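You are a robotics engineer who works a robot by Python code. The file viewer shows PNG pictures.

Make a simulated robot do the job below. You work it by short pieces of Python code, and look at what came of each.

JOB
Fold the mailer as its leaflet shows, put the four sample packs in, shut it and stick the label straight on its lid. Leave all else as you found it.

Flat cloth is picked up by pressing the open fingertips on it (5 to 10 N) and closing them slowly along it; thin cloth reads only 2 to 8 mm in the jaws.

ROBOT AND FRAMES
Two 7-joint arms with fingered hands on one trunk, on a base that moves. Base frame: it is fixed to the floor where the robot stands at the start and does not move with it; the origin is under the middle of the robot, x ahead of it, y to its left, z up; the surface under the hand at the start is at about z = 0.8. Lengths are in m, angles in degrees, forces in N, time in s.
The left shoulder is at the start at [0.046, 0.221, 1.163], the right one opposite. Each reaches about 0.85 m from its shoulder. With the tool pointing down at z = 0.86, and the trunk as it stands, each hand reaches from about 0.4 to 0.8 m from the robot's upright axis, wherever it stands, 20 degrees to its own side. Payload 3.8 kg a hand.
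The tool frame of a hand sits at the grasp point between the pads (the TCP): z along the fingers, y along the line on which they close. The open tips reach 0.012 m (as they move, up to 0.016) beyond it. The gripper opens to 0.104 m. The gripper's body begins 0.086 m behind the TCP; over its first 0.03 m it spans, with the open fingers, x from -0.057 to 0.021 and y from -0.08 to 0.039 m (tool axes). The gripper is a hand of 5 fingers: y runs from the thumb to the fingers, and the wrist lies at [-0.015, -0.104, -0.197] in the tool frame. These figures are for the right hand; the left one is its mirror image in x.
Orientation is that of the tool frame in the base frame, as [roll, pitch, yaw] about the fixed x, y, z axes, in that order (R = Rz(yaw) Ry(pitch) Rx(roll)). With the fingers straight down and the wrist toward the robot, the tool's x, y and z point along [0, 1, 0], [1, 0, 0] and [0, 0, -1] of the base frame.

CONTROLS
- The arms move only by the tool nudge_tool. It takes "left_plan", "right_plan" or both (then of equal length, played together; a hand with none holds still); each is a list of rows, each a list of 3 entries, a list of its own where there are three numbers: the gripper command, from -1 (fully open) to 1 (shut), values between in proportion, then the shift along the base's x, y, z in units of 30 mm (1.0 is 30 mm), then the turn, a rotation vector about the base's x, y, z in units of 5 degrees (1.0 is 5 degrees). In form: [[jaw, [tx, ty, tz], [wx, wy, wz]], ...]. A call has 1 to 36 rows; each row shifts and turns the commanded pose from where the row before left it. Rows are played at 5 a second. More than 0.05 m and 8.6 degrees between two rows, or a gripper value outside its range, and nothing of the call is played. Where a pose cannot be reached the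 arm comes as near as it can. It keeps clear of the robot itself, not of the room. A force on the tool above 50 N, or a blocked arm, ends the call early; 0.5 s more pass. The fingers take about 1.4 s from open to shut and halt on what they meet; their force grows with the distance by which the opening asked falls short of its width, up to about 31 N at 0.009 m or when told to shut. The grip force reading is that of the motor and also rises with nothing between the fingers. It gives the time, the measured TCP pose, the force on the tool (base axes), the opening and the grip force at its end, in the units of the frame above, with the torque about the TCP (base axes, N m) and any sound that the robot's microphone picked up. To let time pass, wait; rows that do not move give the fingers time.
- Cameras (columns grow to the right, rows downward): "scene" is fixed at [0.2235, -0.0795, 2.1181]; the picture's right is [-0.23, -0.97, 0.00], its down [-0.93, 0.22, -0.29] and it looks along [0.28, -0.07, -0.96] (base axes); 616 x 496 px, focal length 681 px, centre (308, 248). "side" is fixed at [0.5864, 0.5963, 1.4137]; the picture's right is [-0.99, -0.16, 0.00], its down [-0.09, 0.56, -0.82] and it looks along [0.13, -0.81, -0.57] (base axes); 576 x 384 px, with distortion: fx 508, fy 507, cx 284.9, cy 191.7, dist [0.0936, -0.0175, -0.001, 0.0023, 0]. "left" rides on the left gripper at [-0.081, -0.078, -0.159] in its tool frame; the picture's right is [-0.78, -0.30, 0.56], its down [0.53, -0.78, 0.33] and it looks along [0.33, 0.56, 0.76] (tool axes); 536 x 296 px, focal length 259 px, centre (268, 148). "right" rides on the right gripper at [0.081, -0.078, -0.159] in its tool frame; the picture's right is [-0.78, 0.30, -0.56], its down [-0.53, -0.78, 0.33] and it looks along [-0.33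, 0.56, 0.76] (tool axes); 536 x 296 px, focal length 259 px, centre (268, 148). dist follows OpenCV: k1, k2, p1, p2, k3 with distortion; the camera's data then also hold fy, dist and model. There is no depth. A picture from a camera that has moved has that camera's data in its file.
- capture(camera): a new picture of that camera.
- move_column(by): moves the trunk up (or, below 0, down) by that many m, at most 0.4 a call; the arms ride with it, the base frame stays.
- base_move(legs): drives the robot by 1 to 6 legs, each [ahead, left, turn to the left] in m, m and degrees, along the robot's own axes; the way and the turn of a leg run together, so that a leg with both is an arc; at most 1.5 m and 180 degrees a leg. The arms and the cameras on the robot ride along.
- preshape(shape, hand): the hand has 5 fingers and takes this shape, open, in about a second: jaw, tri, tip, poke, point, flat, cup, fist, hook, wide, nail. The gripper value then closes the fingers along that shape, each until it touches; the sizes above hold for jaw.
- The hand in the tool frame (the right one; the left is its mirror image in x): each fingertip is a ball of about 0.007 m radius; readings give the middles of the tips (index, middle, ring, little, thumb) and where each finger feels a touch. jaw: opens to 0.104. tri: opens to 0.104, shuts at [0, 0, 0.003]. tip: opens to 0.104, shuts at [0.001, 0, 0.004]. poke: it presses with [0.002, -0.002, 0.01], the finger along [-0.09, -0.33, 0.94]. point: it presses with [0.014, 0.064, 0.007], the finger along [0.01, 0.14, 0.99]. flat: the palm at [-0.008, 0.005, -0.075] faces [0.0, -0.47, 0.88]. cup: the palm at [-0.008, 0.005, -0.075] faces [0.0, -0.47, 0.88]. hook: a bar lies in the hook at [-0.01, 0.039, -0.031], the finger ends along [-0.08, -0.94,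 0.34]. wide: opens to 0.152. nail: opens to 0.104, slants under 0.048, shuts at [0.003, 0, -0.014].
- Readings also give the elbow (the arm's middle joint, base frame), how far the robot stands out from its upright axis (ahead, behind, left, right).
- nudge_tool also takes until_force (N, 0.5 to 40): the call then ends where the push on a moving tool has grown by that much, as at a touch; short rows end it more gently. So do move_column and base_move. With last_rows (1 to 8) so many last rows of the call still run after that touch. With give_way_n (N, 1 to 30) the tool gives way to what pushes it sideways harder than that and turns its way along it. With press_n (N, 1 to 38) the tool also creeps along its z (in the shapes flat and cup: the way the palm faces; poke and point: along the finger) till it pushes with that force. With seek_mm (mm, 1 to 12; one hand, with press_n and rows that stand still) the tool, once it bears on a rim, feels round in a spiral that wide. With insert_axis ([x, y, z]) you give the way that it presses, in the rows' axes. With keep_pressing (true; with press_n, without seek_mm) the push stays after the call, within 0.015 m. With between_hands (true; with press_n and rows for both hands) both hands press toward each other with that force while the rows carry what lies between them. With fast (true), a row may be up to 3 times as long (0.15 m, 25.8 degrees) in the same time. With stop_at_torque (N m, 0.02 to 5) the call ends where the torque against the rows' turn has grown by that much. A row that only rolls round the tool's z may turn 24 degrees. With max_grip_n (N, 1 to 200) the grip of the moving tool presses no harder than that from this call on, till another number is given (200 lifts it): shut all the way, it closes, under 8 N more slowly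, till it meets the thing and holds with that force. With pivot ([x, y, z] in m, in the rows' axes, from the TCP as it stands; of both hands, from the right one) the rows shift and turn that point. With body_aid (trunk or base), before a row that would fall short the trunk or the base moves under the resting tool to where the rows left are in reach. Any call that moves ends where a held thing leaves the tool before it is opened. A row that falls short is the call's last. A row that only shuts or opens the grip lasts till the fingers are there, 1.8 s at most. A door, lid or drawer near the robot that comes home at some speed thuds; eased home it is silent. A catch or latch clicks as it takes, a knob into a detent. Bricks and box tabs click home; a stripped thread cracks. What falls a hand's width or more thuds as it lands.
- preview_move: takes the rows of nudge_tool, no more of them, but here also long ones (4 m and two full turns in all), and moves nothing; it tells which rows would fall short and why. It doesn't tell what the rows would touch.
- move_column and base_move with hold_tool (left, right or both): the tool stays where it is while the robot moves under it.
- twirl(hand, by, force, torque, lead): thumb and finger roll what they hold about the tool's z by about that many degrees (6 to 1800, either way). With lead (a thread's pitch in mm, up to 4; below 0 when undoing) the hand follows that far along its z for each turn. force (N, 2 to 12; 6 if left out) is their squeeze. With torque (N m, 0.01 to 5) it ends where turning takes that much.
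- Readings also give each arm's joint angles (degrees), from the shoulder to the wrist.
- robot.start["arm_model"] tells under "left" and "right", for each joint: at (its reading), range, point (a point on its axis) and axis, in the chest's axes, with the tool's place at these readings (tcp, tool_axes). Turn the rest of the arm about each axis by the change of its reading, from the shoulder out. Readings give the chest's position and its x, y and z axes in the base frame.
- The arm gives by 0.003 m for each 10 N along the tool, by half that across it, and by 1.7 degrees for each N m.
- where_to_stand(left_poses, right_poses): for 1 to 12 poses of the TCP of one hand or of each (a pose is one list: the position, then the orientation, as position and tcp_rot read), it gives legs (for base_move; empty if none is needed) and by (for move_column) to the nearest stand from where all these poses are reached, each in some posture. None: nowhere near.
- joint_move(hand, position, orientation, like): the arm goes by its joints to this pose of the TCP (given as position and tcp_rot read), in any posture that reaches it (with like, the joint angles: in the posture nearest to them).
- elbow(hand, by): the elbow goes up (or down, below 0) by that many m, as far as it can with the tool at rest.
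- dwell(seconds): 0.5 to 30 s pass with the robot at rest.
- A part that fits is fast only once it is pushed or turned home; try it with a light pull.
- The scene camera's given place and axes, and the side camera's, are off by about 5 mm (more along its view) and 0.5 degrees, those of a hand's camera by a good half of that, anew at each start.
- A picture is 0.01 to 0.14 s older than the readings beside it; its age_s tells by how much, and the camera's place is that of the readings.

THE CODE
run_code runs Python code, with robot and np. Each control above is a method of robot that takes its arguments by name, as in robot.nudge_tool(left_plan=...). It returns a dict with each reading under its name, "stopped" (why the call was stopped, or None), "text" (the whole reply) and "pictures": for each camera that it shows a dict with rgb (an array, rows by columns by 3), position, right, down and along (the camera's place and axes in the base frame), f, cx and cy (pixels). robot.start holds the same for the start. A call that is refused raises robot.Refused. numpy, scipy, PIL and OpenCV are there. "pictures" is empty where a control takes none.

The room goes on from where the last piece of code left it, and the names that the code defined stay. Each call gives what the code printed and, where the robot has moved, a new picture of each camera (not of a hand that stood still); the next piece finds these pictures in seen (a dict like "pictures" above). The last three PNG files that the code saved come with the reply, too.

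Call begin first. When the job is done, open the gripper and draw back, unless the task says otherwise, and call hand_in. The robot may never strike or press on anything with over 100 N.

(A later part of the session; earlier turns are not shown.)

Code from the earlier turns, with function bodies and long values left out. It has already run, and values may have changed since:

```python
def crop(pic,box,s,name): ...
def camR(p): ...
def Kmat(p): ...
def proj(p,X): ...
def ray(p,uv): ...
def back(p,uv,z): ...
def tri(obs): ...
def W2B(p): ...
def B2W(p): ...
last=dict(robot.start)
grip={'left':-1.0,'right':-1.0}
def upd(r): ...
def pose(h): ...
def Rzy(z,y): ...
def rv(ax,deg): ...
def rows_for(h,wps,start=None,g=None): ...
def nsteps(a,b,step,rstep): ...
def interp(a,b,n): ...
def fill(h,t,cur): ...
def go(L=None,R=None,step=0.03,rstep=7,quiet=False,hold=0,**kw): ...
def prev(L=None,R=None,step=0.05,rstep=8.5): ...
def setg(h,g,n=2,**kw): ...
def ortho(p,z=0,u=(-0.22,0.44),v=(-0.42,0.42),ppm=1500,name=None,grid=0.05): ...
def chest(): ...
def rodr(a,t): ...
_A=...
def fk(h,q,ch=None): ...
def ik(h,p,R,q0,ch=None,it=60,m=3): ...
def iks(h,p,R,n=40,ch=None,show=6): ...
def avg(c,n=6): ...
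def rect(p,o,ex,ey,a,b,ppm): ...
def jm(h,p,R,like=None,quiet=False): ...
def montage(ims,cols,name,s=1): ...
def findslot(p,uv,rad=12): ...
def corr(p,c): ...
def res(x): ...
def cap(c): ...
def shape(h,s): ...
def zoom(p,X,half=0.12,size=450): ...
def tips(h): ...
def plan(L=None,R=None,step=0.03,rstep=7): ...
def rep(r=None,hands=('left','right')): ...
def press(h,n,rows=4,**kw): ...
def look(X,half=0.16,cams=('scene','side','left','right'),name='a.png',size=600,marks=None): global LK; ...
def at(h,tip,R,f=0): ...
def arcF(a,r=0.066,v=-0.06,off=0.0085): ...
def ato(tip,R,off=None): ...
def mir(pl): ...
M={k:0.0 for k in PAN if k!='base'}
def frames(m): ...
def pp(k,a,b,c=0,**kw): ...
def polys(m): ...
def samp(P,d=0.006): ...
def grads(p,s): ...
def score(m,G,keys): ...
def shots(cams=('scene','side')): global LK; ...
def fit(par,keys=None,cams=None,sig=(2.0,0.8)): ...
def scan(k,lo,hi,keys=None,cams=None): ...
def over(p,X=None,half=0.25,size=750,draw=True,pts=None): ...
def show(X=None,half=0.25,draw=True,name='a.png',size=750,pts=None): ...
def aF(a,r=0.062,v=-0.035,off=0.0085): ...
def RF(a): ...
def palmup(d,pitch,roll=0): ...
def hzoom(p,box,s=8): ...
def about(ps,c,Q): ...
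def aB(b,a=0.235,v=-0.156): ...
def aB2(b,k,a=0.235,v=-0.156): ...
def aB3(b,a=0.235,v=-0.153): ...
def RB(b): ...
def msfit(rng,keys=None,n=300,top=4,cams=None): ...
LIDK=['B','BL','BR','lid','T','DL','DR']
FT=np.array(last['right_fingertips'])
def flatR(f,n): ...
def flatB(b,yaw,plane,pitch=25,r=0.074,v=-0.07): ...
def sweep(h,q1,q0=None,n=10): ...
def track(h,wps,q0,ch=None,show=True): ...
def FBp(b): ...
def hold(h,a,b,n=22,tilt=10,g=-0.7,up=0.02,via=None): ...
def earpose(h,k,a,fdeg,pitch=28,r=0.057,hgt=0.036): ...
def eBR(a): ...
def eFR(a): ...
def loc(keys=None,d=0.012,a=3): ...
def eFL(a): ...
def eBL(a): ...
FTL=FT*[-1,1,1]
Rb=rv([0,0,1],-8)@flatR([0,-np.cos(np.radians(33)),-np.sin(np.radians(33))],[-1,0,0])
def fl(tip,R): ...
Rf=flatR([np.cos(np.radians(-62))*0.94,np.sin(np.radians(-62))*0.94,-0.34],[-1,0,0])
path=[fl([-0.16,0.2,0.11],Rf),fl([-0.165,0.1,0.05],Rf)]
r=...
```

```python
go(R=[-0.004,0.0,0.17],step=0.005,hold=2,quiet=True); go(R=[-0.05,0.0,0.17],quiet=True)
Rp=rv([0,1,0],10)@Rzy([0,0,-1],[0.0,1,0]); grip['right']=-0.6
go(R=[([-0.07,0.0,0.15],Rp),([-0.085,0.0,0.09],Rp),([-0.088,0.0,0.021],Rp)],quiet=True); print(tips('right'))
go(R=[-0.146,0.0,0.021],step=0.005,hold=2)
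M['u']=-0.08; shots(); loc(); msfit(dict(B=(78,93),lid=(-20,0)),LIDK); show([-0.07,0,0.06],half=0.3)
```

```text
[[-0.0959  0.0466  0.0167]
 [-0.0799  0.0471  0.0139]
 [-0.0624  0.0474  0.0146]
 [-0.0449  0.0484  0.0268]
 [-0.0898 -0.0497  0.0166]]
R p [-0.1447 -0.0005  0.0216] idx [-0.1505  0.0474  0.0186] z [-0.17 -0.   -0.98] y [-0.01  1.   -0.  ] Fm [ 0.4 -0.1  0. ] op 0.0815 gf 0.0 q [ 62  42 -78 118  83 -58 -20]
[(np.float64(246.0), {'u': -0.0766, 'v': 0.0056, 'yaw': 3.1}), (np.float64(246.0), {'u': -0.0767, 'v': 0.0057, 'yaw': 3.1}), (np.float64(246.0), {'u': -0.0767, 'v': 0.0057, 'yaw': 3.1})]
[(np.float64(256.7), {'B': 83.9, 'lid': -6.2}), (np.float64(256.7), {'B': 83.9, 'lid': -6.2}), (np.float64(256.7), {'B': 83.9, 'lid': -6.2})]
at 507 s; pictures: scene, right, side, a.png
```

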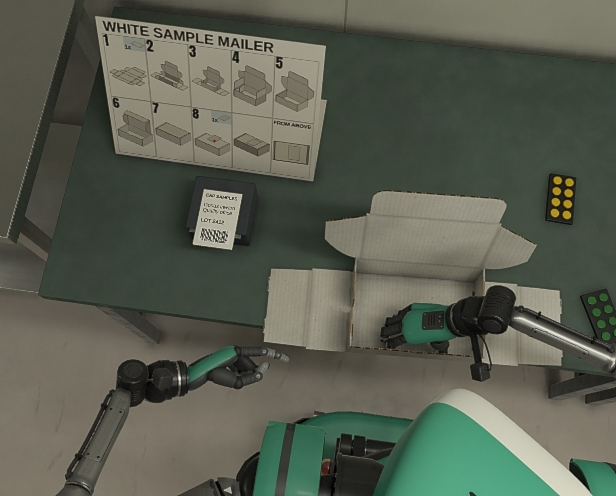

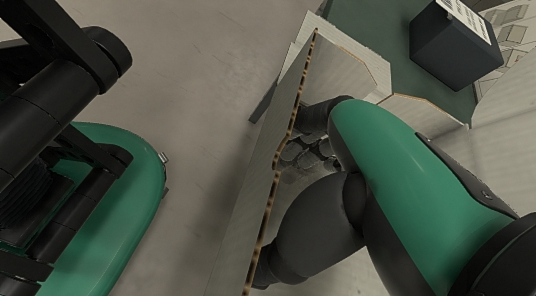

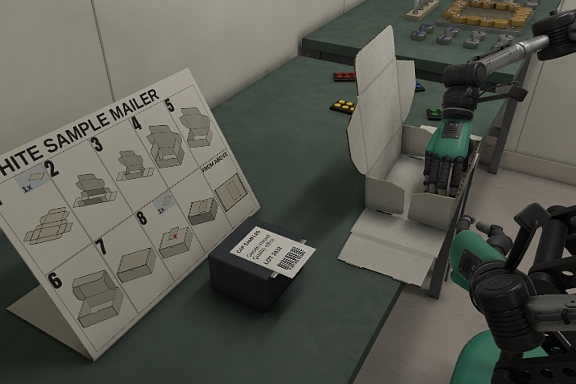

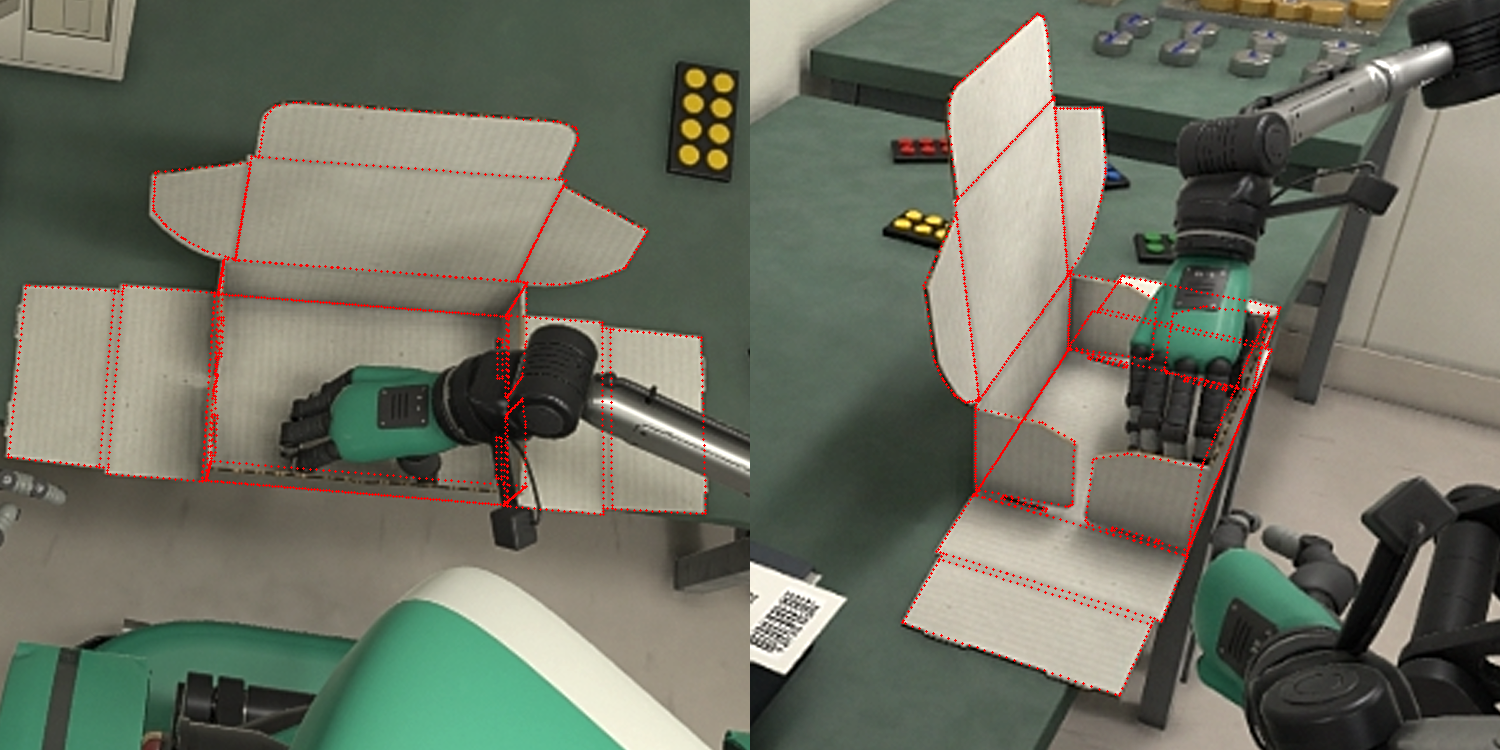

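```python
go(R=pose('right')[0]+[0.02,0,0.002],step=0.01,quiet=True)
hold('right',-0.012,-0.052,n=26,tilt=0,g=-0.25,up=0)
OFFL=np.array([-0.0125,0.0615,0.002])
RS=rv([0,0,1],M['yaw']-8)@Rzy([1,0,0],[0,-1,-0.25])
def aS(s,a,r=0.068,u=-0.067): return pp('SL' if s>0 else 'SR',u,s*(0.1245+r),-0.0085,**{('SL' if s>0 else 'SR'):a})
t0=aS(1,0)+[0,0,-0.008]; print(t0)
path=[ato(t0+[-0.04,0,0.04],RS,OFFL),ato(t0+[-0.035,0,0],RS,OFFL)]
prev(L=path+[ato(aS(1,a),RS,OFFL) for a in range(0,91,15)])
track('left',path+[ato(aS(1,a),RS,OFFL) for a in range(0,91,45)],last['left_joint angles'])
```

```text
> right_still pressing with: 26
  > right_touch: [[0.0102, 0.042, 0.0108], [-0.0078, 0.0379, 0.0118], -, -, [0.0037, -0.0456, 0.0108]]
R p [-0.0881 -0.0465  0.0145] idx [-0.097  -0.007   0.0102] z [ 0.01  0.   -1.  ] y [-0.05  1.    0.  ] Fm [-1.5 -2.1 21.6] op 0.0648 gf 0.2 q [ 61  48 -76 113  84 -56 -37]
[-0.1539  0.1942 -0.0135]
left hand would fall short: row 10, 11, 12, 13, 14, 16, 21, 22, 26, 27, 28, 29 (row 10: joint 4 at its end (1 is at the shoulder); short by 0.003 m and 6.0 degrees; another posture of the arm reaches the last pose; with body_aid the robot looks for a place from which the rows are in reach)
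left fingertips at the last pose, as now bent (base frame): [[0.413, -0.183, 0.87], [0.388, -0.102, 0.91], [0.384, -0.101, 0.925], [0.377, -0.102, 0.937], [0.402, -0.143, 0.874]]
[ 116  144 -144  141  112  -35 -169] err 0.0927 el [-0.63  0.39  0.27]
[ 113  144 -144  141  110  -34 -169] err 0.1051 el [-0.63  0.39  0.28]
[ 117  144 -144  140  111  -35 -169] err 0.0944 el [-0.63  0.39  0.26]
[ 120  144 -144  141  113  -36 -169] err 0.0713 el [-0.62  0.39  0.25]
[ 124  144 -144  141  116  -42 -169] err 0.0776 el [-0.61  0.39  0.24]
worst margin -105.1
at 513 s; pictures: scene, right, side
```

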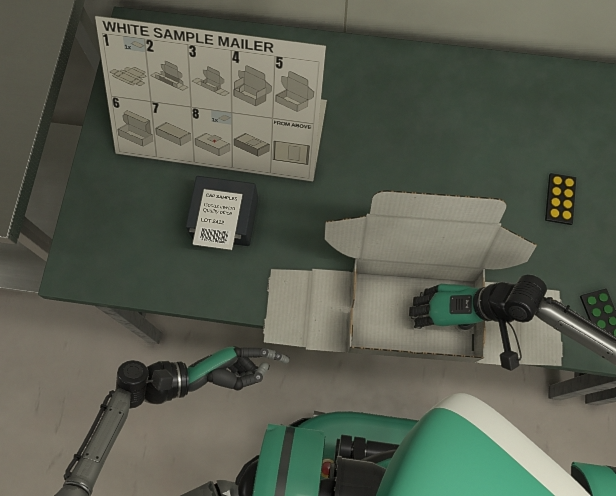

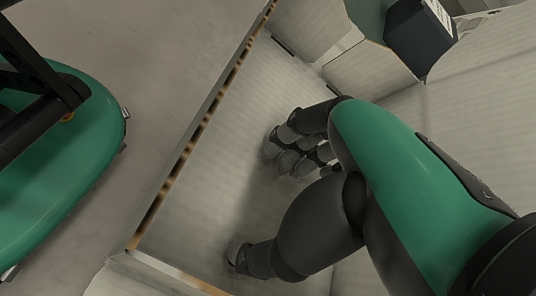

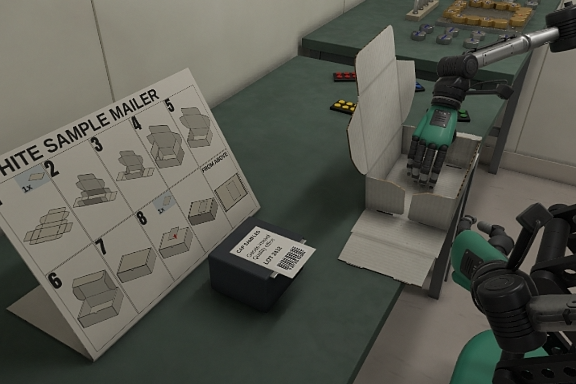

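```python
for yw,pt in ((0,0),(15,0),(30,0),(15,8)):
    RS=rv([0,0,1],M['yaw']+yw)@rv([1,0,0],pt)@Rzy([0,-1,0],[1,0,0])
    path=[ato(t0+[-0.04,0,0.04],RS,OFFL),ato(t0+[-0.035,0,0],RS,OFFL)]
    print(yw,pt,RS[:,2]); track('left',path+[ato(aS(1,a),RS,OFFL) for a in range(0,91,45)],last['left_joint angles'])
    prev(L=path+[ato(aS(1,a),RS,OFFL) for a in range(0,91,15)])
```

```text
0 0 [ 0.0541 -0.9985  0.    ]
[  98  133 -144  127  161  -46  -43] err 0.0925 el [-0.61  0.43  0.34]
[  97  128 -144  126  161  -42  -43] err 0.1197 el [-0.59  0.45  0.34]
[ 101  125 -144  126  161  -39  -39] err 0.1174 el [-0.57  0.45  0.33]
[ 102  129 -144  130  161  -40  -38] err 0.0881 el [-0.59  0.44  0.33]
[ 100  126 -144  138  161  -32  -37] err 0.0862 el [-0.58  0.45  0.33]
worst margin -119.7
left hand would fall short: row 3, 4, 5 (row 3: joint 3, 5 at its end (1 is at the shoulder); short by 0.031 m and 8.0 degrees; another posture of the arm reaches the last pose; with body_aid the robot looks for a place from which the rows are in reach)
left fingertips at the last pose, as now bent (base frame): [[0.418, -0.181, 0.873], [0.369, -0.105, 0.849], [0.368, -0.1, 0.834], [0.37, -0.095, 0.822], [0.396, -0.146, 0.877]]
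15 0 [ 0.3107 -0.9505  0.    ]
[  96  142 -144  134  161  -38  -43] err 0.1128 el [-0.64  0.4   0.34]
[  95  137 -144  132  161  -35  -42] err 0.1390 el [-0.62  0.42  0.35]
[  99  133 -144  133  161  -30  -38] err 0.1348 el [-0.61  0.43  0.33]
[  99  137 -144  137  161  -30  -38] err 0.1074 el [-0.62  0.42  0.33]
[  99  133 -144  141  161  -26  -37] err 0.1113 el [-0.61  0.43  0.33]
worst margin -139.0
left hand would fall short: row 3, 4, 5, 6, 7 (row 3: joint 3, 5 at its end (1 is at the shoulder); short by 0.004 m and 1.0 degrees; another posture of the arm reaches the last pose; with body_aid the robot looks for a place from which the rows are in reach)
left fingertips at the last pose, as now bent (base frame): [[0.417, -0.181, 0.873], [0.351, -0.12, 0.849], [0.348, -0.115, 0.834], [0.349, -0.11, 0.822], [0.387, -0.152, 0.877]]
30 0 [ 0.5461 -0.8377  0.    ]
[  94  144 -144  140  161  -26  -40] err 0.1417 el [-0.65  0.39  0.35]
[  94  144 -144  138  161  -26  -40] err 0.1647 el [-0.65  0.39  0.35]
[  97  144 -144  139  161  -23  -38] err 0.1602 el [-0.65  0.39  0.34]
[  99  144 -144  141  161  -24  -37] err 0.1357 el [-0.65  0.39  0.33]
[ 100  144 -144  141  161  -28  -37] err 0.1509 el [-0.65  0.39  0.33]
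worst margin -164.7
left hand would fall short: row 4, 5, 6, 7, 8, 15 (row 4: joint 3, 5 at its end (1 is at the shoulder); short by 0.021 m and 8.0 degrees; another posture of the arm reaches the last pose; with body_aid the robot looks for a place from which the rows are in reach)
left fingertips at the last pose, as now bent (base frame): [[0.417, -0.181, 0.873], [0.337, -0.139, 0.849], [0.333, -0.135, 0.834], [0.333, -0.13, 0.822], [0.38, -0.161, 0.877]]
15 8 [ 0.3077 -0.9413 -0.1392]
[  94  140 -144  136  161  -32  -47] err 0.0940 el [-0.63  0.41  0.35]
[  94  134 -144  134  161  -29  -46] err 0.1197 el [-0.61  0.43  0.35]
[  97  130 -144  134  161  -24  -42] err 0.1149 el [-0.6   0.44  0.34]
[  97  135 -144  139  161  -24  -42] err 0.0878 el [-0.61  0.43  0.34]
[  99  130 -144  141  161  -22  -39] err 0.0938 el [-0.59  0.44  0.33]
worst margin -119.7
left hand would fall short: row 3, 4, 5, 6, 13 (row 3: joint 3, 5 at its end (1 is at the shoulder); short by 0.009 m and 3.0 degrees; another posture of the arm reaches the last pose; with body_aid the robot looks for a place from which the rows are in reach)
left fingertips at the last pose, as now bent (base frame): [[0.417, -0.181, 0.873], [0.351, -0.117, 0.857], [0.348, -0.11, 0.843], [0.35, -0.104, 0.832], [0.387, -0.153, 0.881]]
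at 513 s; pictures: scene, side
```

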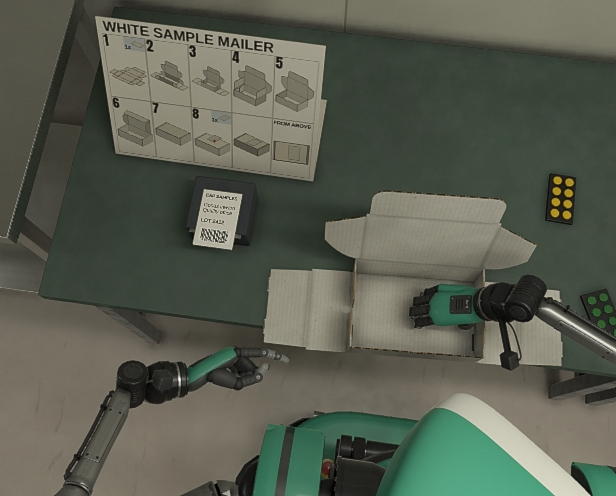

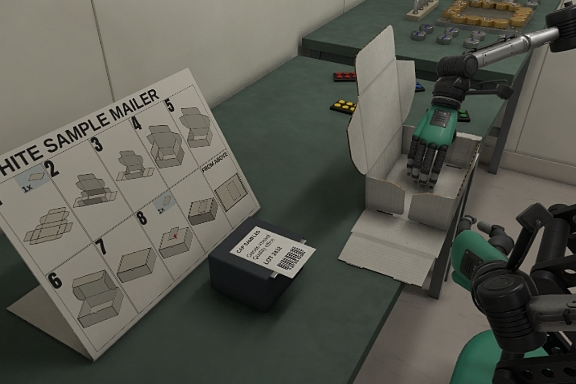

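```python
import io,contextlib
def best(h,wps,n=30,top=3,ch=None):
    out=[]; rg=_A[h][5]
    for q0 in iks(h,*wps[0],n=n,ch=ch,show=0):
        q=q0.copy(); cur=wps[0]; worst=np.minimum(q-rg[:,0],rg[:,1]-q).min(); ez=9
        for w in wps[1:]:
            for p,R in interp(cur,w,nsteps(cur,w,0.04,12)):
                q,e=ik(h,p,R,q+0.1*(rg.mean(1)-q)*(np.minimum(q-rg[:,0],rg[:,1]-q)<25),ch,it=25); worst=min(worst,np.minimum(q-rg[:,0],rg[:,1]-q).min() if e<1e-3 else -e*1000); ez=min(ez,fk(h,q,ch)[2][3][2])
            cur=w
        out.append((worst,q0,q,ez))
    out.sort(key=lambda o:-o[0])
    for w,a,b,ez in out[:top]: print('  m',round(w),np.round(a).astype(int),'->',np.round(b).astype(int),'elbow z',round(ez,2))
    return out
cands={'along':rv([0,0,1],M['yaw'])@Rzy([0,-1,0],[1,0,0]),'fwd':rv([0,0,1],M['yaw']-8)@Rzy([1,0,0],[0,-1,-0.25]),'fwd45':rv([0,0,1],M['yaw']-8)@Rzy([1,0,0],[0,-1,-0.8]),'diag':rv([0,0,1],M['yaw'])@Rzy([1,-1,0],[1,1,0])}
BO={}
for k,RS in cands.items():
    print(k); BO[k]=best('left',[ato(t0+[-0.035,0,0],RS,OFFL)]+[ato(aS(1,a),RS,OFFL) for a in range(0,91,30)])
def rollpose(s,so,phi,L=None,psi=None,r=0.06,u=-0.012,zT=0.038):
    k='SL' if s>0 else 'SR'; kw={k:so,'sL' if s>0 else 'sR':phi/2,'IL' if s>0 else 'IR':phi/2}
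    F=pp('IL' if s>0 else 'IR',u,s*(0.2095+r),-0.0085,**kw); T=pp(k,u,s*(0.1245+zT),-0.009,**{k:90})
    Z=rv([0,0,1],M['yaw'])
    if psi is None:
        d=(F-T)@Z; L=np.hypot(d[1],d[2]); psi=np.degrees(np.arctan2(d[2],-s*d[1]))
    a=np.radians(psi); R=Z@Rzy([0,-s*np.sin(a),-np.cos(a)],[0,-s*np.cos(a),np.sin(a)])
    return (F-R@np.array([0,L/2,0.0035]),R,float(np.clip(1-2*(L-0.015)/0.104,-1,1))),L,psi
W=[rollpose(1,45,0,0.10,45)[0],rollpose(1,90,30,0.10,50)[0]]+[rollpose(1,90,f)[0] for f in (60,90,120,140)]
for f in (60,90,120,140,150): print(f,rollpose(1,90,f)[1:])
best('left',[w[:2] for w in W]); print(last['left_joint angles'])
```

```text
along
  m 22 [ 10  77 -84 100  42  67  81] -> [ 14  85 -80 122  50  52  75] elbow z 0.27
  m 22 [ -8  76 -63 100  37  64  85] -> [ -6  85 -59 122  48  51  77] elbow z 0.27
  m 19 [-43  18  16 100 134 -69 -37] -> [-47  17  14 122 126 -55 -23] elbow z 0.15
fwd
  m -3 [  72   96 -144  123   54   54 -118] -> [  61  102 -121  141   64   38 -125] elbow z 0.35
  m -3 [   8   93  -83  123   59   57 -121] -> [  16  100  -79  141   71   45 -129] elbow z 0.35
  m -3 [ -52   98  -26  123   64   63 -125] -> [ -33  109  -34  141   80   58 -133] elbow z 0.36
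fwd45
  m -55 [  75  108 -143  138   67   30 -153] -> [  81  102 -139  141   76   28 -156] elbow z 0.35
  m -55 [   8  100  -82  138   81   45 -160] -> [  45   98 -105  141   81   34 -159] elbow z 0.37
  m -55 [ -54  116  -27  138   93   66 -162] -> [ -11  100  -51  141   86   42 -160] elbow z 0.38
diag
  m 16 [-21  55 -61 110  73  76  41] -> [-20  54 -59 128  80  69  22] elbow z 0.19
  m 16 [ -48   35  -25  110 -133  -55 -125] -> [ -48   32  -29  128 -123  -45 -147] elbow z 0.19
  m 15 [-49  33 -24 110  45  54  56] -> [-50  30 -27 128  55  43  35] elbow z 0.19
60 (np.float64(0.10288289593493574), np.float64(54.17982099507254))
90 (np.float64(0.09124385269732899), np.float64(35.858828034339055))
120 (np.float64(0.07426392754620371), np.float64(16.31431166162859))
140 (np.float64(0.06068608208331552), np.float64(1.7895841108593085))
150 (np.float64(0.05344930719100163), np.float64(-6.337282172967901))
  m 23 [  -3   58    1   89  140  -87 -100] -> [ 29  55 -35 121  83 -70 -44] elbow z 0.14
  m 23 [ 59  83 -87  89  -5  77  56] -> [  93   66 -107  121  -75   41  134] elbow z 0.29
  m 23 [ 15  78 -36  89 -15  78  63] -> [ 52  65 -63 121 -87  56 137] elbow z 0.23
[83.8, 123.3, -116.2, 125.0, 155.8, -60.8, -34.7]
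at 513 s; pictures: none, as the robot has not moved
```

```python
RS=cands['along']
ps=ato(t0+[-0.07,0.02,0.05],RS,OFFL)
q1,e=ik('left',*ps,[-35,25,10,105,134,-69,-37]); print(q1,e); sweep('left',q1)
```

```text
[-55.1154  21.2554  21.9684 109.7989 141.2778 -69.1506 -37.1002] 1.0862678549001804e-06
0.0 tip [-0.21  0.23  0.12] tcp [-0.27  0.26  0.12] cam [-0.28  0.39  0.26] wr [-0.29  0.47  0.19] el [-0.56  0.47  0.38]
0.1 tip [-0.22  0.21  0.11] tcp [-0.27  0.25  0.11] cam [-0.25  0.37  0.26] wr [-0.24  0.45  0.2 ] el [-0.5   0.49  0.4 ]
0.2 tip [-0.22  0.17  0.1 ] tcp [-0.27  0.22  0.1 ] cam [-0.22  0.34  0.25] wr [-0.2   0.42  0.18] el [-0.45  0.5   0.39]
0.3 tip [-0.23  0.13  0.1 ] tcp [-0.27  0.18  0.09] cam [-0.21  0.3   0.23] wr [-0.17  0.37  0.16] el [-0.41  0.5   0.36]
0.4 tip [-0.24  0.08  0.1 ] tcp [-0.27  0.14  0.09] cam [-0.2   0.27  0.22] wr [-0.16  0.33  0.14] el [-0.39  0.49  0.31]
0.5 tip [-0.23  0.04  0.12] tcp [-0.27  0.1   0.1 ] cam [-0.2   0.25  0.2 ] wr [-0.16  0.29  0.11] el [-0.39  0.48  0.26]
0.6 tip [-0.22  0.03  0.13] tcp [-0.26  0.07  0.1 ] cam [-0.2   0.24  0.18] wr [-0.17  0.28  0.09] el [-0.41  0.46  0.21]
0.7 tip [-0.2   0.03  0.14] tcp [-0.24  0.07  0.1 ] cam [-0.22  0.25  0.16] wr [-0.19  0.28  0.06] el [-0.46  0.43  0.18]
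0.8 tip [-0.18  0.07  0.12] tcp [-0.23  0.09  0.09] cam [-0.25  0.28  0.14] wr [-0.23  0.31  0.03] el [-0.52  0.4   0.17]
0.9 tip [-0.18  0.13  0.08] tcp [-0.24  0.14  0.06] cam [-0.3   0.32  0.11] wr [-0.3   0.35  0.01] el [-0.59  0.36  0.18]
1.0 tip [-0.22  0.22  0.04] tcp [-0.29  0.21  0.02] cam [-0.37  0.37  0.11] wr [-0.4   0.4   0.01] el [-0.65  0.32  0.21]
at 513 s; pictures: none, as the robot has not moved
```

```python
r=upd(robot.elbow(hand='left',by=-0.2)); rep(r,('left',)); print(B2W(last['left_elbow']))
path=[ato(t0+[-0.04,0,0.04],RS,OFFL),ato(t0+[-0.035,0,0],RS,OFFL)]
prev(L=path+[ato(aS(1,a),RS,OFFL) for a in range(0,91,15)])
track('left',path+[ato(aS(1,a),RS,OFFL) for a in range(0,91,45)],last['left_joint angles'])
```

```text
> left hand out of reach, approached as far as the arm can: row 1
  > right_still pressing with: 26
  > right_touch: [[0.0103, 0.0436, 0.0117], -, -, -, [0.0047, -0.038, 0.0107]]
L p [-0.2672  0.2592  0.1189] idx [-0.2088  0.232   0.1234] z [-0.37 -0.86 -0.35] y [ 0.93 -0.34 -0.14] F [1.1 0.4 0.3] op 0.0 gf 0.1 q [ 128  146 -133  125  124  -83   -7]
[-0.6043  0.3836  0.2269]
left hand would fall short: row 2, 3, 4, 5, 6 (row 2: joint 2, 3 at its end (1 is at the shoulder); short by 0.006 m and 2.0 degrees; another posture of the arm reaches the last pose; with body_aid the robot looks for a place from which the rows are in reach)
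left fingertips at the last pose, as now bent (base frame): [[0.417, -0.181, 0.873], [0.369, -0.105, 0.849], [0.367, -0.1, 0.834], [0.37, -0.095, 0.822], [0.395, -0.146, 0.877]]
[  98  133 -144  127  161  -46  -43] err 0.0925 el [-0.61  0.43  0.34]
[  97  128 -144  126  161  -42  -43] err 0.1196 el [-0.59  0.45  0.34]
[ 101  125 -144  126  161  -39  -39] err 0.1174 el [-0.57  0.45  0.33]
[ 102  129 -144  130  161  -40  -38] err 0.0881 el [-0.59  0.44  0.33]
[ 100  127 -144  138  161  -32  -37] err 0.0862 el [-0.58  0.45  0.33]
worst margin -119.6
at 515 s; pictures: scene, right, side
```

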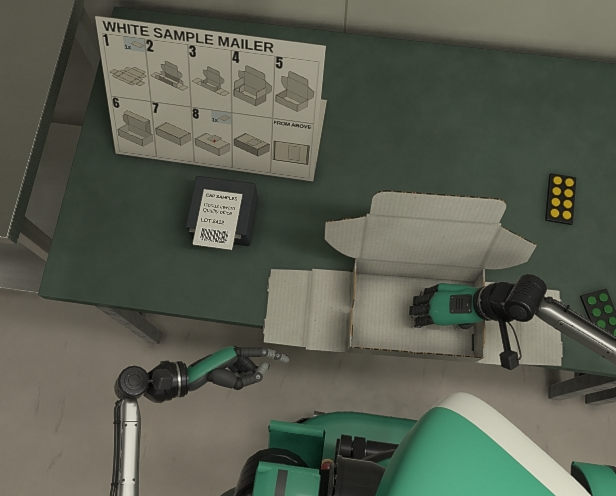

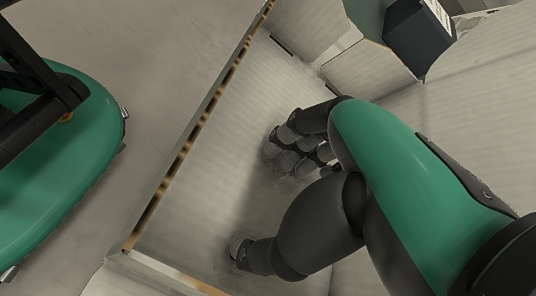

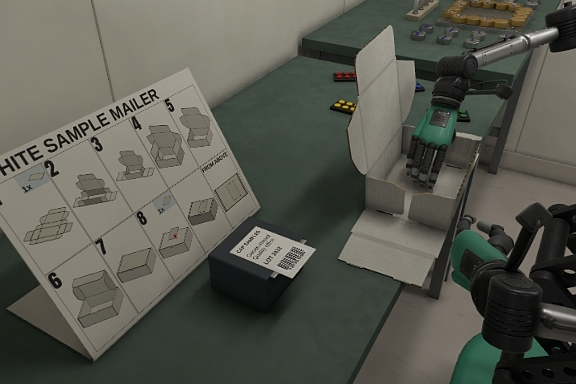

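```python
def jq(h,q,quiet=False):
    p,R,_,_=fk(h,q); return jm(h,p,R,q,quiet)
qa=np.array([10,88,-35,118,150,-62,-40.]); qb=np.array([-30,45,5,112,145,-68,-45.])
sweep('left',qa,n=6); print(); sweep('left',qb,q0=qa,n=5); print(); sweep('left',q1,q0=qb,n=3)
```

```text
0.0 tip [-0.21  0.23  0.12] tcp [-0.27  0.26  0.12] cam [-0.28  0.39  0.26] wr [-0.29  0.47  0.19] el [-0.61  0.39  0.23]
0.2 tip [-0.23  0.29  0.12] tcp [-0.29  0.32  0.12] cam [-0.29  0.41  0.29] wr [-0.3   0.51  0.24] el [-0.61  0.43  0.31]
0.3 tip [-0.23  0.31  0.13] tcp [-0.28  0.34  0.14] cam [-0.27  0.41  0.32] wr [-0.26  0.51  0.28] el [-0.57  0.46  0.38]
0.5 tip [-0.21  0.28  0.12] tcp [-0.26  0.33  0.14] cam [-0.23  0.39  0.32] wr [-0.21  0.49  0.29] el [-0.51  0.48  0.42]
0.7 tip [-0.2   0.23  0.12] tcp [-0.23  0.29  0.12] cam [-0.2   0.35  0.31] wr [-0.17  0.44  0.27] el [-0.45  0.49  0.42]
0.8 tip [-0.19  0.17  0.11] tcp [-0.22  0.23  0.11] cam [-0.19  0.32  0.28] wr [-0.14  0.4   0.23] el [-0.41  0.5   0.39]
1.0 tip [-0.18  0.12  0.12] tcp [-0.22  0.17  0.1 ] cam [-0.19  0.3   0.25] wr [-0.14  0.37  0.18] el [-0.4   0.5   0.34]

0.0 tip [-0.18  0.12  0.12] tcp [-0.22  0.17  0.1 ] cam [-0.19  0.3   0.25] wr [-0.14  0.37  0.18] el [-0.4   0.5   0.34]
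0.2 tip [-0.18  0.09  0.12] tcp [-0.22  0.14  0.1 ] cam [-0.19  0.29  0.23] wr [-0.14  0.35  0.16] el [-0.4   0.49  0.29]
0.4 tip [-0.18  0.08  0.13] tcp [-0.21  0.13  0.1 ] cam [-0.19  0.29  0.21] wr [-0.15  0.34  0.13] el [-0.42  0.48  0.25]
0.6 tip [-0.17  0.08  0.14] tcp [-0.21  0.12  0.1 ] cam [-0.2   0.29  0.19] wr [-0.16  0.34  0.11] el [-0.44  0.46  0.22]
0.8 tip [-0.16  0.1   0.14] tcp [-0.2   0.13  0.1 ] cam [-0.22  0.31  0.18] wr [-0.18  0.35  0.09] el [-0.48  0.44  0.2 ]
1.0 tip [-0.16  0.12  0.12] tcp [-0.2   0.15  0.09] cam [-0.25  0.32  0.15] wr [-0.22  0.37  0.06] el [-0.52  0.42  0.18]

0.0 tip [-0.16  0.12  0.12] tcp [-0.2   0.15  0.09] cam [-0.25  0.32  0.15] wr [-0.22  0.37  0.06] el [-0.52  0.42  0.18]
0.3 tip [-0.17  0.15  0.1 ] tcp [-0.22  0.16  0.07] cam [-0.28  0.34  0.13] wr [-0.27  0.38  0.04] el [-0.56  0.39  0.18]
0.7 tip [-0.19  0.18  0.07] tcp [-0.25  0.19  0.05] cam [-0.32  0.35  0.12] wr [-0.33  0.39  0.02] el [-0.61  0.36  0.19]
1.0 tip [-0.22  0.22  0.04] tcp [-0.29  0.21  0.02] cam [-0.37  0.37  0.1 ] wr [-0.4   0.4   0.01] el [-0.64  0.32  0.21]
at 515 s; pictures: none, as the robot has not moved
```

```python
qa=np.array([-8,90,-28,122,150,-52,-40.]); qb=np.array([-44,48,8,118,145,-58,-45.])
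sweep('left',qa,n=5); print(); sweep('left',qb,q0=qa,n=3)
jq('left',qa); jq('left',qb)
path=[ato(t0+[-0.04,0,0.02],RS,OFFL),ato(t0+[-0.035,0,0],RS,OFFL)]
prev(L=path+[ato(aS(1,a),RS,OFFL) for a in range(0,91,15)])
```

```text
0.0 tip [-0.21  0.23  0.12] tcp [-0.27  0.26  0.12] cam [-0.28  0.39  0.26] wr [-0.29  0.47  0.19] el [-0.61  0.39  0.23]
0.2 tip [-0.23  0.3   0.11] tcp [-0.29  0.33  0.12] cam [-0.29  0.41  0.3 ] wr [-0.3   0.51  0.25] el [-0.61  0.43  0.34]
0.4 tip [-0.23  0.3   0.11] tcp [-0.28  0.34  0.13] cam [-0.26  0.39  0.31] wr [-0.25  0.5   0.28] el [-0.55  0.47  0.42]
0.6 tip [-0.22  0.25  0.09] tcp [-0.26  0.3   0.11] cam [-0.22  0.35  0.29] wr [-0.19  0.45  0.26] el [-0.47  0.49  0.44]
0.8 tip [-0.22  0.17  0.07] tcp [-0.25  0.23  0.08] cam [-0.21  0.31  0.25] wr [-0.17  0.39  0.2 ] el [-0.41  0.5   0.4 ]
1.0 tip [-0.22  0.1   0.07] tcp [-0.25  0.16  0.06] cam [-0.22  0.28  0.21] wr [-0.18  0.35  0.14] el [-0.4   0.5   0.34]

0.0 tip [-0.22  0.1   0.07] tcp [-0.25  0.16  0.06] cam [-0.22  0.28  0.21] wr [-0.18  0.35  0.14] el [-0.4   0.5   0.34]
0.3 tip [-0.21  0.07  0.09] tcp [-0.25  0.12  0.07] cam [-0.23  0.27  0.19] wr [-0.2   0.33  0.11] el [-0.43  0.49  0.28]
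0.7 tip [-0.19  0.08  0.1 ] tcp [-0.24  0.11  0.07] cam [-0.25  0.28  0.17] wr [-0.22  0.34  0.08] el [-0.49  0.46  0.24]
1.0 tip [-0.18  0.12  0.09] tcp [-0.24  0.14  0.06] cam [-0.28  0.31  0.15] wr [-0.27  0.36  0.06] el [-0.55  0.43  0.22]
  > right_still pressing with: 26
  > right_touch: [[0.0096, 0.0412, 0.0101], [-0.0078, 0.0381, 0.0108], -, -, [0.004, -0.0387, 0.0114]]
L p [-0.2544  0.1554  0.0607] idx [-0.2166  0.1037  0.0684] z [-0.69 -0.58 -0.44] y [ 0.67 -0.74 -0.08] F [-1.   0.1 -0.5] op 0.0 gf 0.0 q [  9  90 -45 122 150 -52 -40]
  > right_still pressing with: 26
  > right_touch: [[0.01, 0.0421, 0.0111], [-0.007, 0.0382, 0.0109], -, -, [0.004, -0.039, 0.0111]]
L p [-0.238   0.1392  0.0593] idx [-0.1838  0.1168  0.0862] z [-0.3  -0.94 -0.17] y [ 0.92 -0.33  0.21] F [0.3 0.1 0.9] op 0.0 gf 0.0 q [-43  45   9 118 141 -60 -42]
every row is in reach
left fingertips at the last pose, as now bent (base frame): [[0.418, -0.181, 0.872], [0.369, -0.105, 0.848], [0.368, -0.099, 0.833], [0.37, -0.095, 0.821], [0.396, -0.145, 0.876]]
at 522 s; pictures: scene, left, side
```

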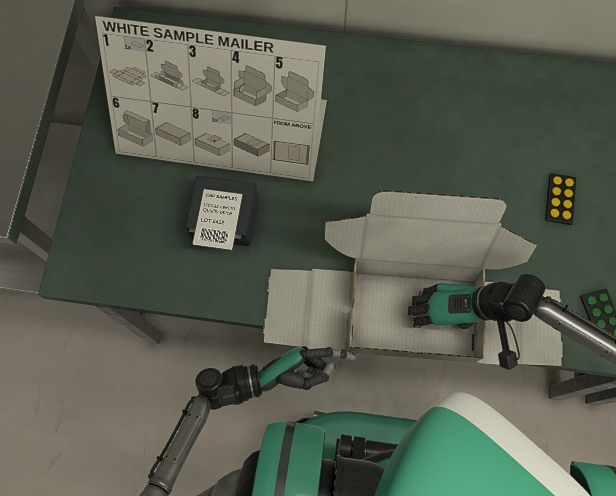

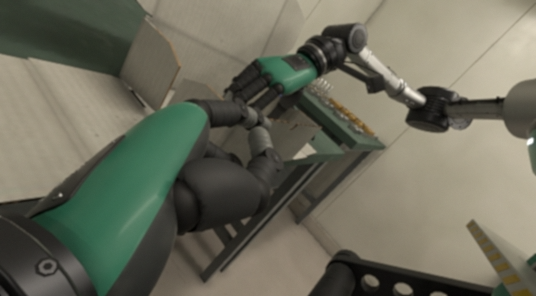

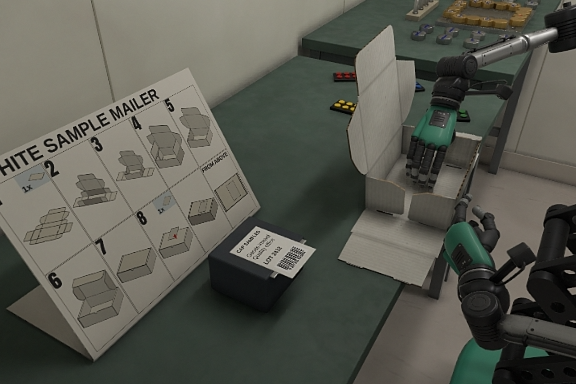

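```python
go(L=[(pose('left')[0]+[-0.025,0.03,0],None)]+path,step=0.02,quiet=True)
OFFL=np.array(last['left_fingertips'][0]); print(OFFL)
go(L=ato(t0,RS,OFFL),step=0.006,until_force=3)
go(L=[ato(aS(1,a),RS,OFFL) for a in range(0,51,5)],until_force=8,hold=2)
shots(('scene','side','left')); scan('SL',30,65,['SL','sL','IL']); show([-0.08,0.12,0.05],half=0.2)
```

```text
[-0.0144  0.0629  0.0003]
  > right_still pressing with: 26
  > right_touch: [[0.0103, 0.0423, 0.011], [-0.0074, 0.0381, 0.0104], -, -, [0.0036, -0.0388, 0.0112]]
L p [-0.2178  0.1892 -0.0266] idx [-0.1549  0.1921 -0.0124] z [ 0.05 -1.    0.  ] y [ 1.    0.05 -0.  ] F [ 0.4 -0.2 -0.4] op 0.0 gf 0.0 q [-38  24  12  99 138 -63 -36]
  > left_touch: [[-0.0203, 0.0693, 0.0053], -, -, -, -]
  > right_still pressing with: 26
  > right_touch: [[0.0101, 0.0419, 0.0111], [-0.0069, 0.0389, 0.0109], -, -, [0.0042, -0.0389, 0.0113]]
L p [-0.2147  0.175   0.0348] idx [-0.1507  0.1788  0.05  ] z [ 0.06 -1.    0.  ] y [1.   0.06 0.  ] Fm [-0.5  0.9 -1.5] op 0.0 gf 0.1 q [-46  24  15 115 138 -57 -30]
SL 49.0
at 529 s; pictures: scene, left, side, a.png
```

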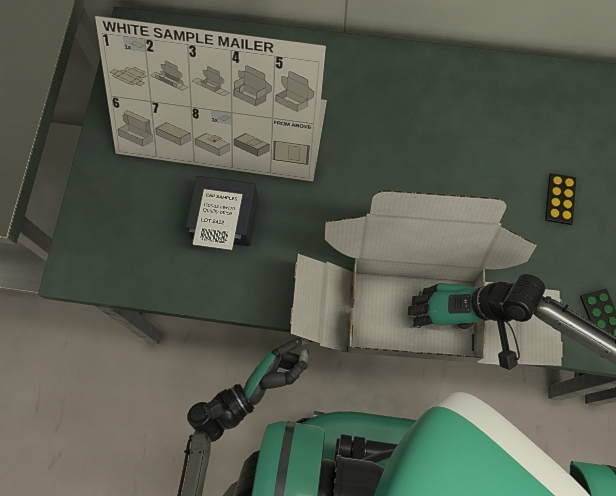

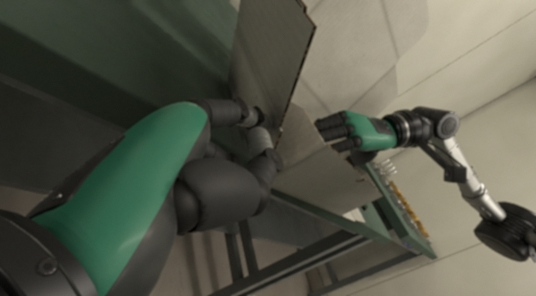

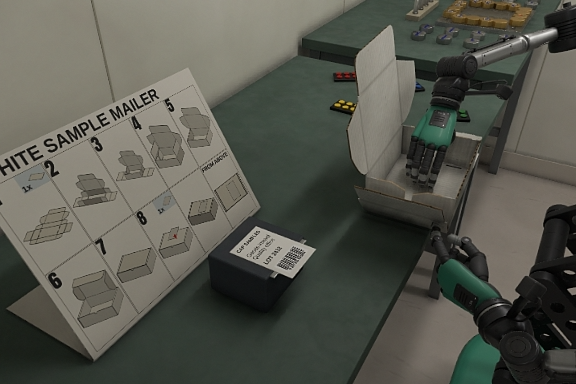

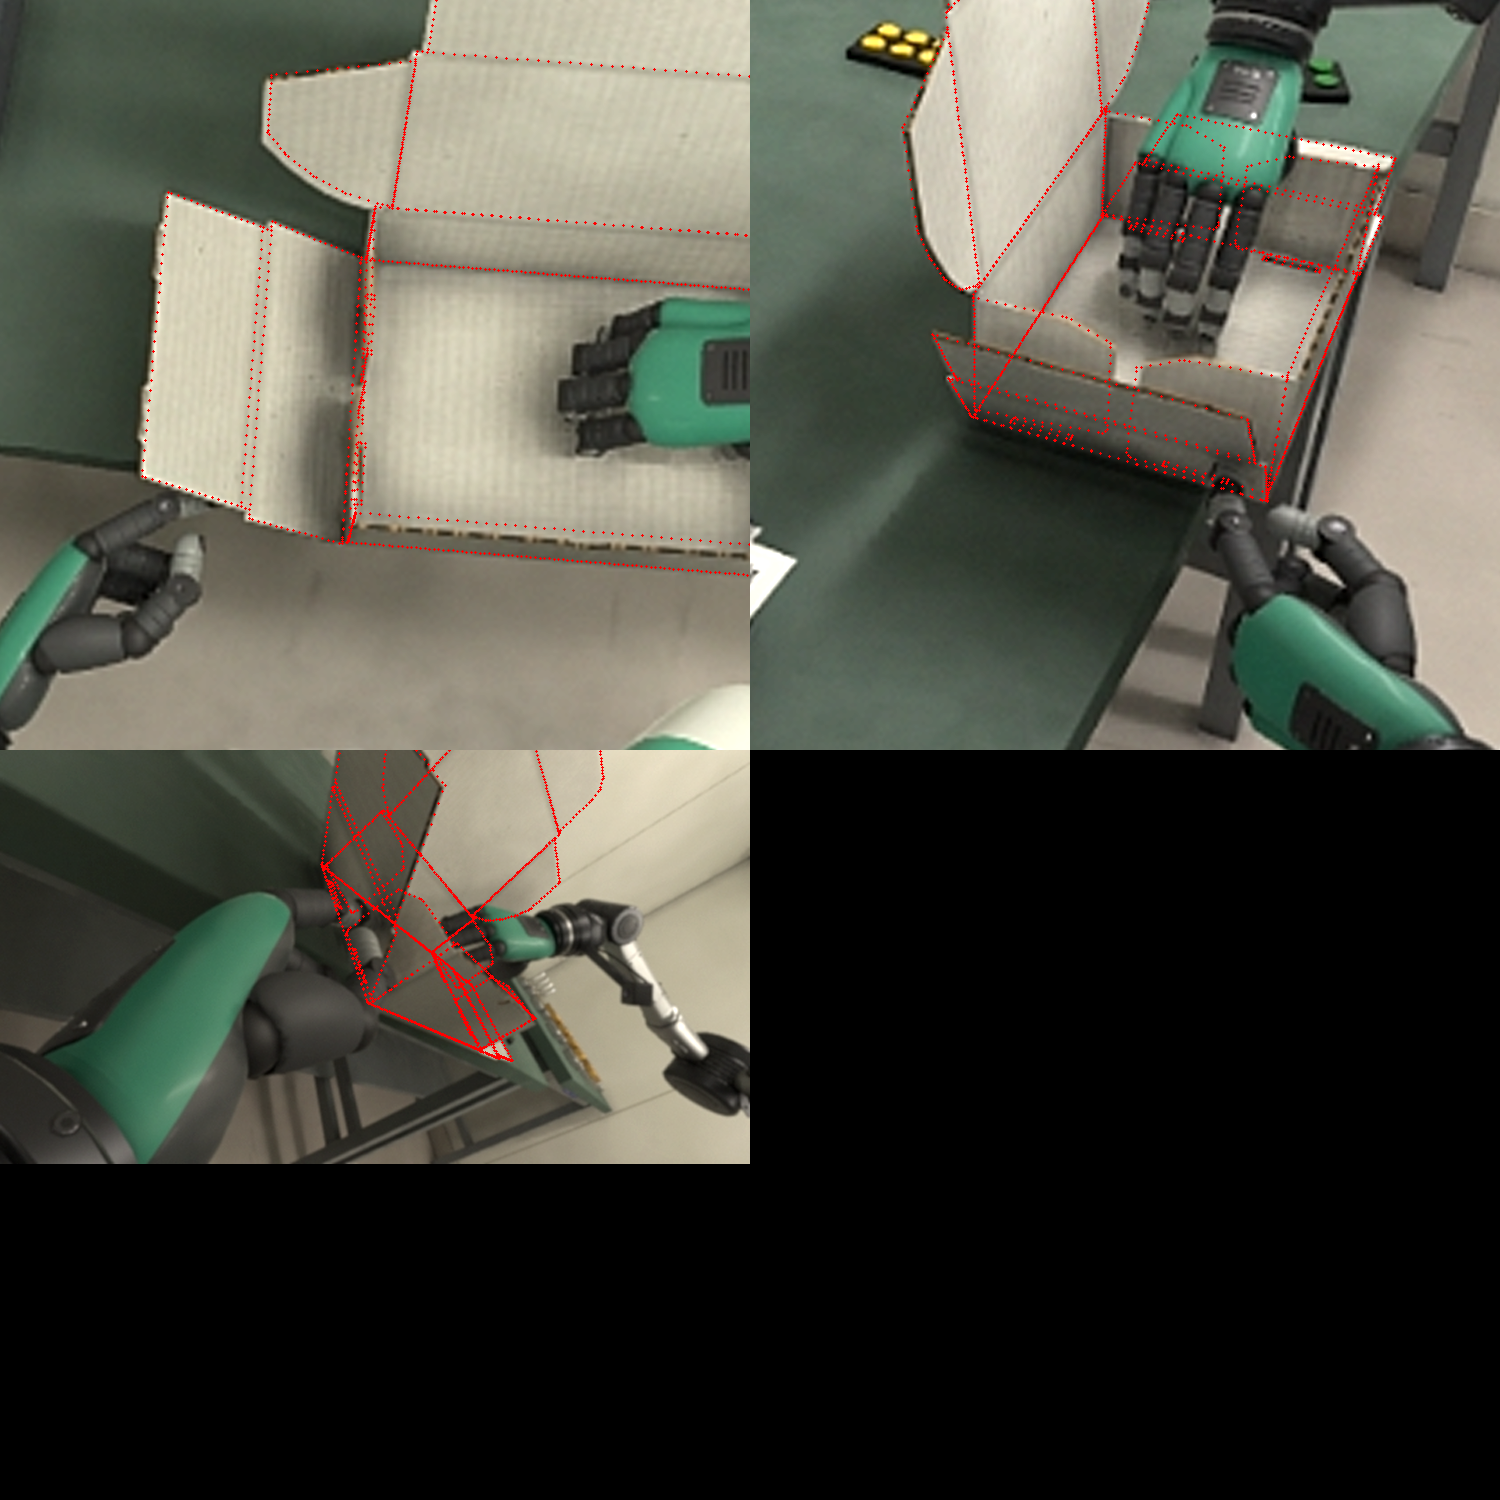

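```python
print(M)
rep(last,['left','right'])
```

```text
{'F': 92.67421875, 'B': 83.9, 'FL': 91.0, 'FR': 89.0, 'BL': 91, 'BR': 91, 'lid': -6.2, 'DL': 0.0, 'DR': 15.766579646002416, 'T': 0, 'SL': 49.0, 'SR': 0.39741716979113956, 'sL': 0.0, 'sR': 0.0, 'IL': 0.0, 'IR': 0.0, 'u': -0.0766, 'v': 0.0056, 'yaw': 3.1, 'z': 0.0, 'pitch': 0, 'roll': 0, 'k0': 0.0, 'k1': 0.0, 'k2': 0.0, 'k3': 0.0}
  > left_touch: [[-0.0203, 0.0693, 0.0053], -, -, -, -]
  > right_still pressing with: 26
  > right_touch: [[0.0101, 0.0419, 0.0111], [-0.0069, 0.0389, 0.0109], -, -, [0.0042, -0.0389, 0.0113]]
L p [-0.2147  0.175   0.0348] idx [-0.1507  0.1788  0.05  ] z [ 0.06 -1.    0.  ] y [1.   0.06 0.  ] Fm [-0.5  0.9 -1.5] op 0.0 gf 0.1 q [-46  24  15 115 138 -57 -30]
R p [-0.0868 -0.0442  0.014 ] idx [-0.0952 -0.0055  0.0108] z [ 0.01 -0.   -1.  ] y [-0.05  1.   -0.  ] Fm [-0.1  1.7 25.7] op 0.059 gf 0.8 q [ 61  48 -76 114  83 -56 -36]
at 529 s; pictures: none, as the robot has not moved
```

```python
r=go(L=[ato(aS(1,a),RS,OFFL) for a in range(54,81,5)],until_force=8,hold=2)
M['SL']=79
shots(('scene','side','left','right')); show()
```

```text
> left_touch: [[-0.0178, 0.0655, 0.0062], -, -, -, -]
  > right_still pressing with: 26
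  > right_touch: [[0.0101, 0.0426, 0.011], [-0.0073, 0.0371, 0.0103], -, -, [0.0037, -0.0388, 0.0112]]
L p [-0.2135  0.1453  0.0532] idx [-0.1517  0.1491  0.0673] z [ 0.06 -1.    0.  ] y [1.   0.06 0.  ] Fm [ 0.4  1.7 -0.5] op 0.0961 gf 0.1 q [-48  23  13 121 135 -52 -29]
at 532 s; pictures: scene, left, side, a.png
```

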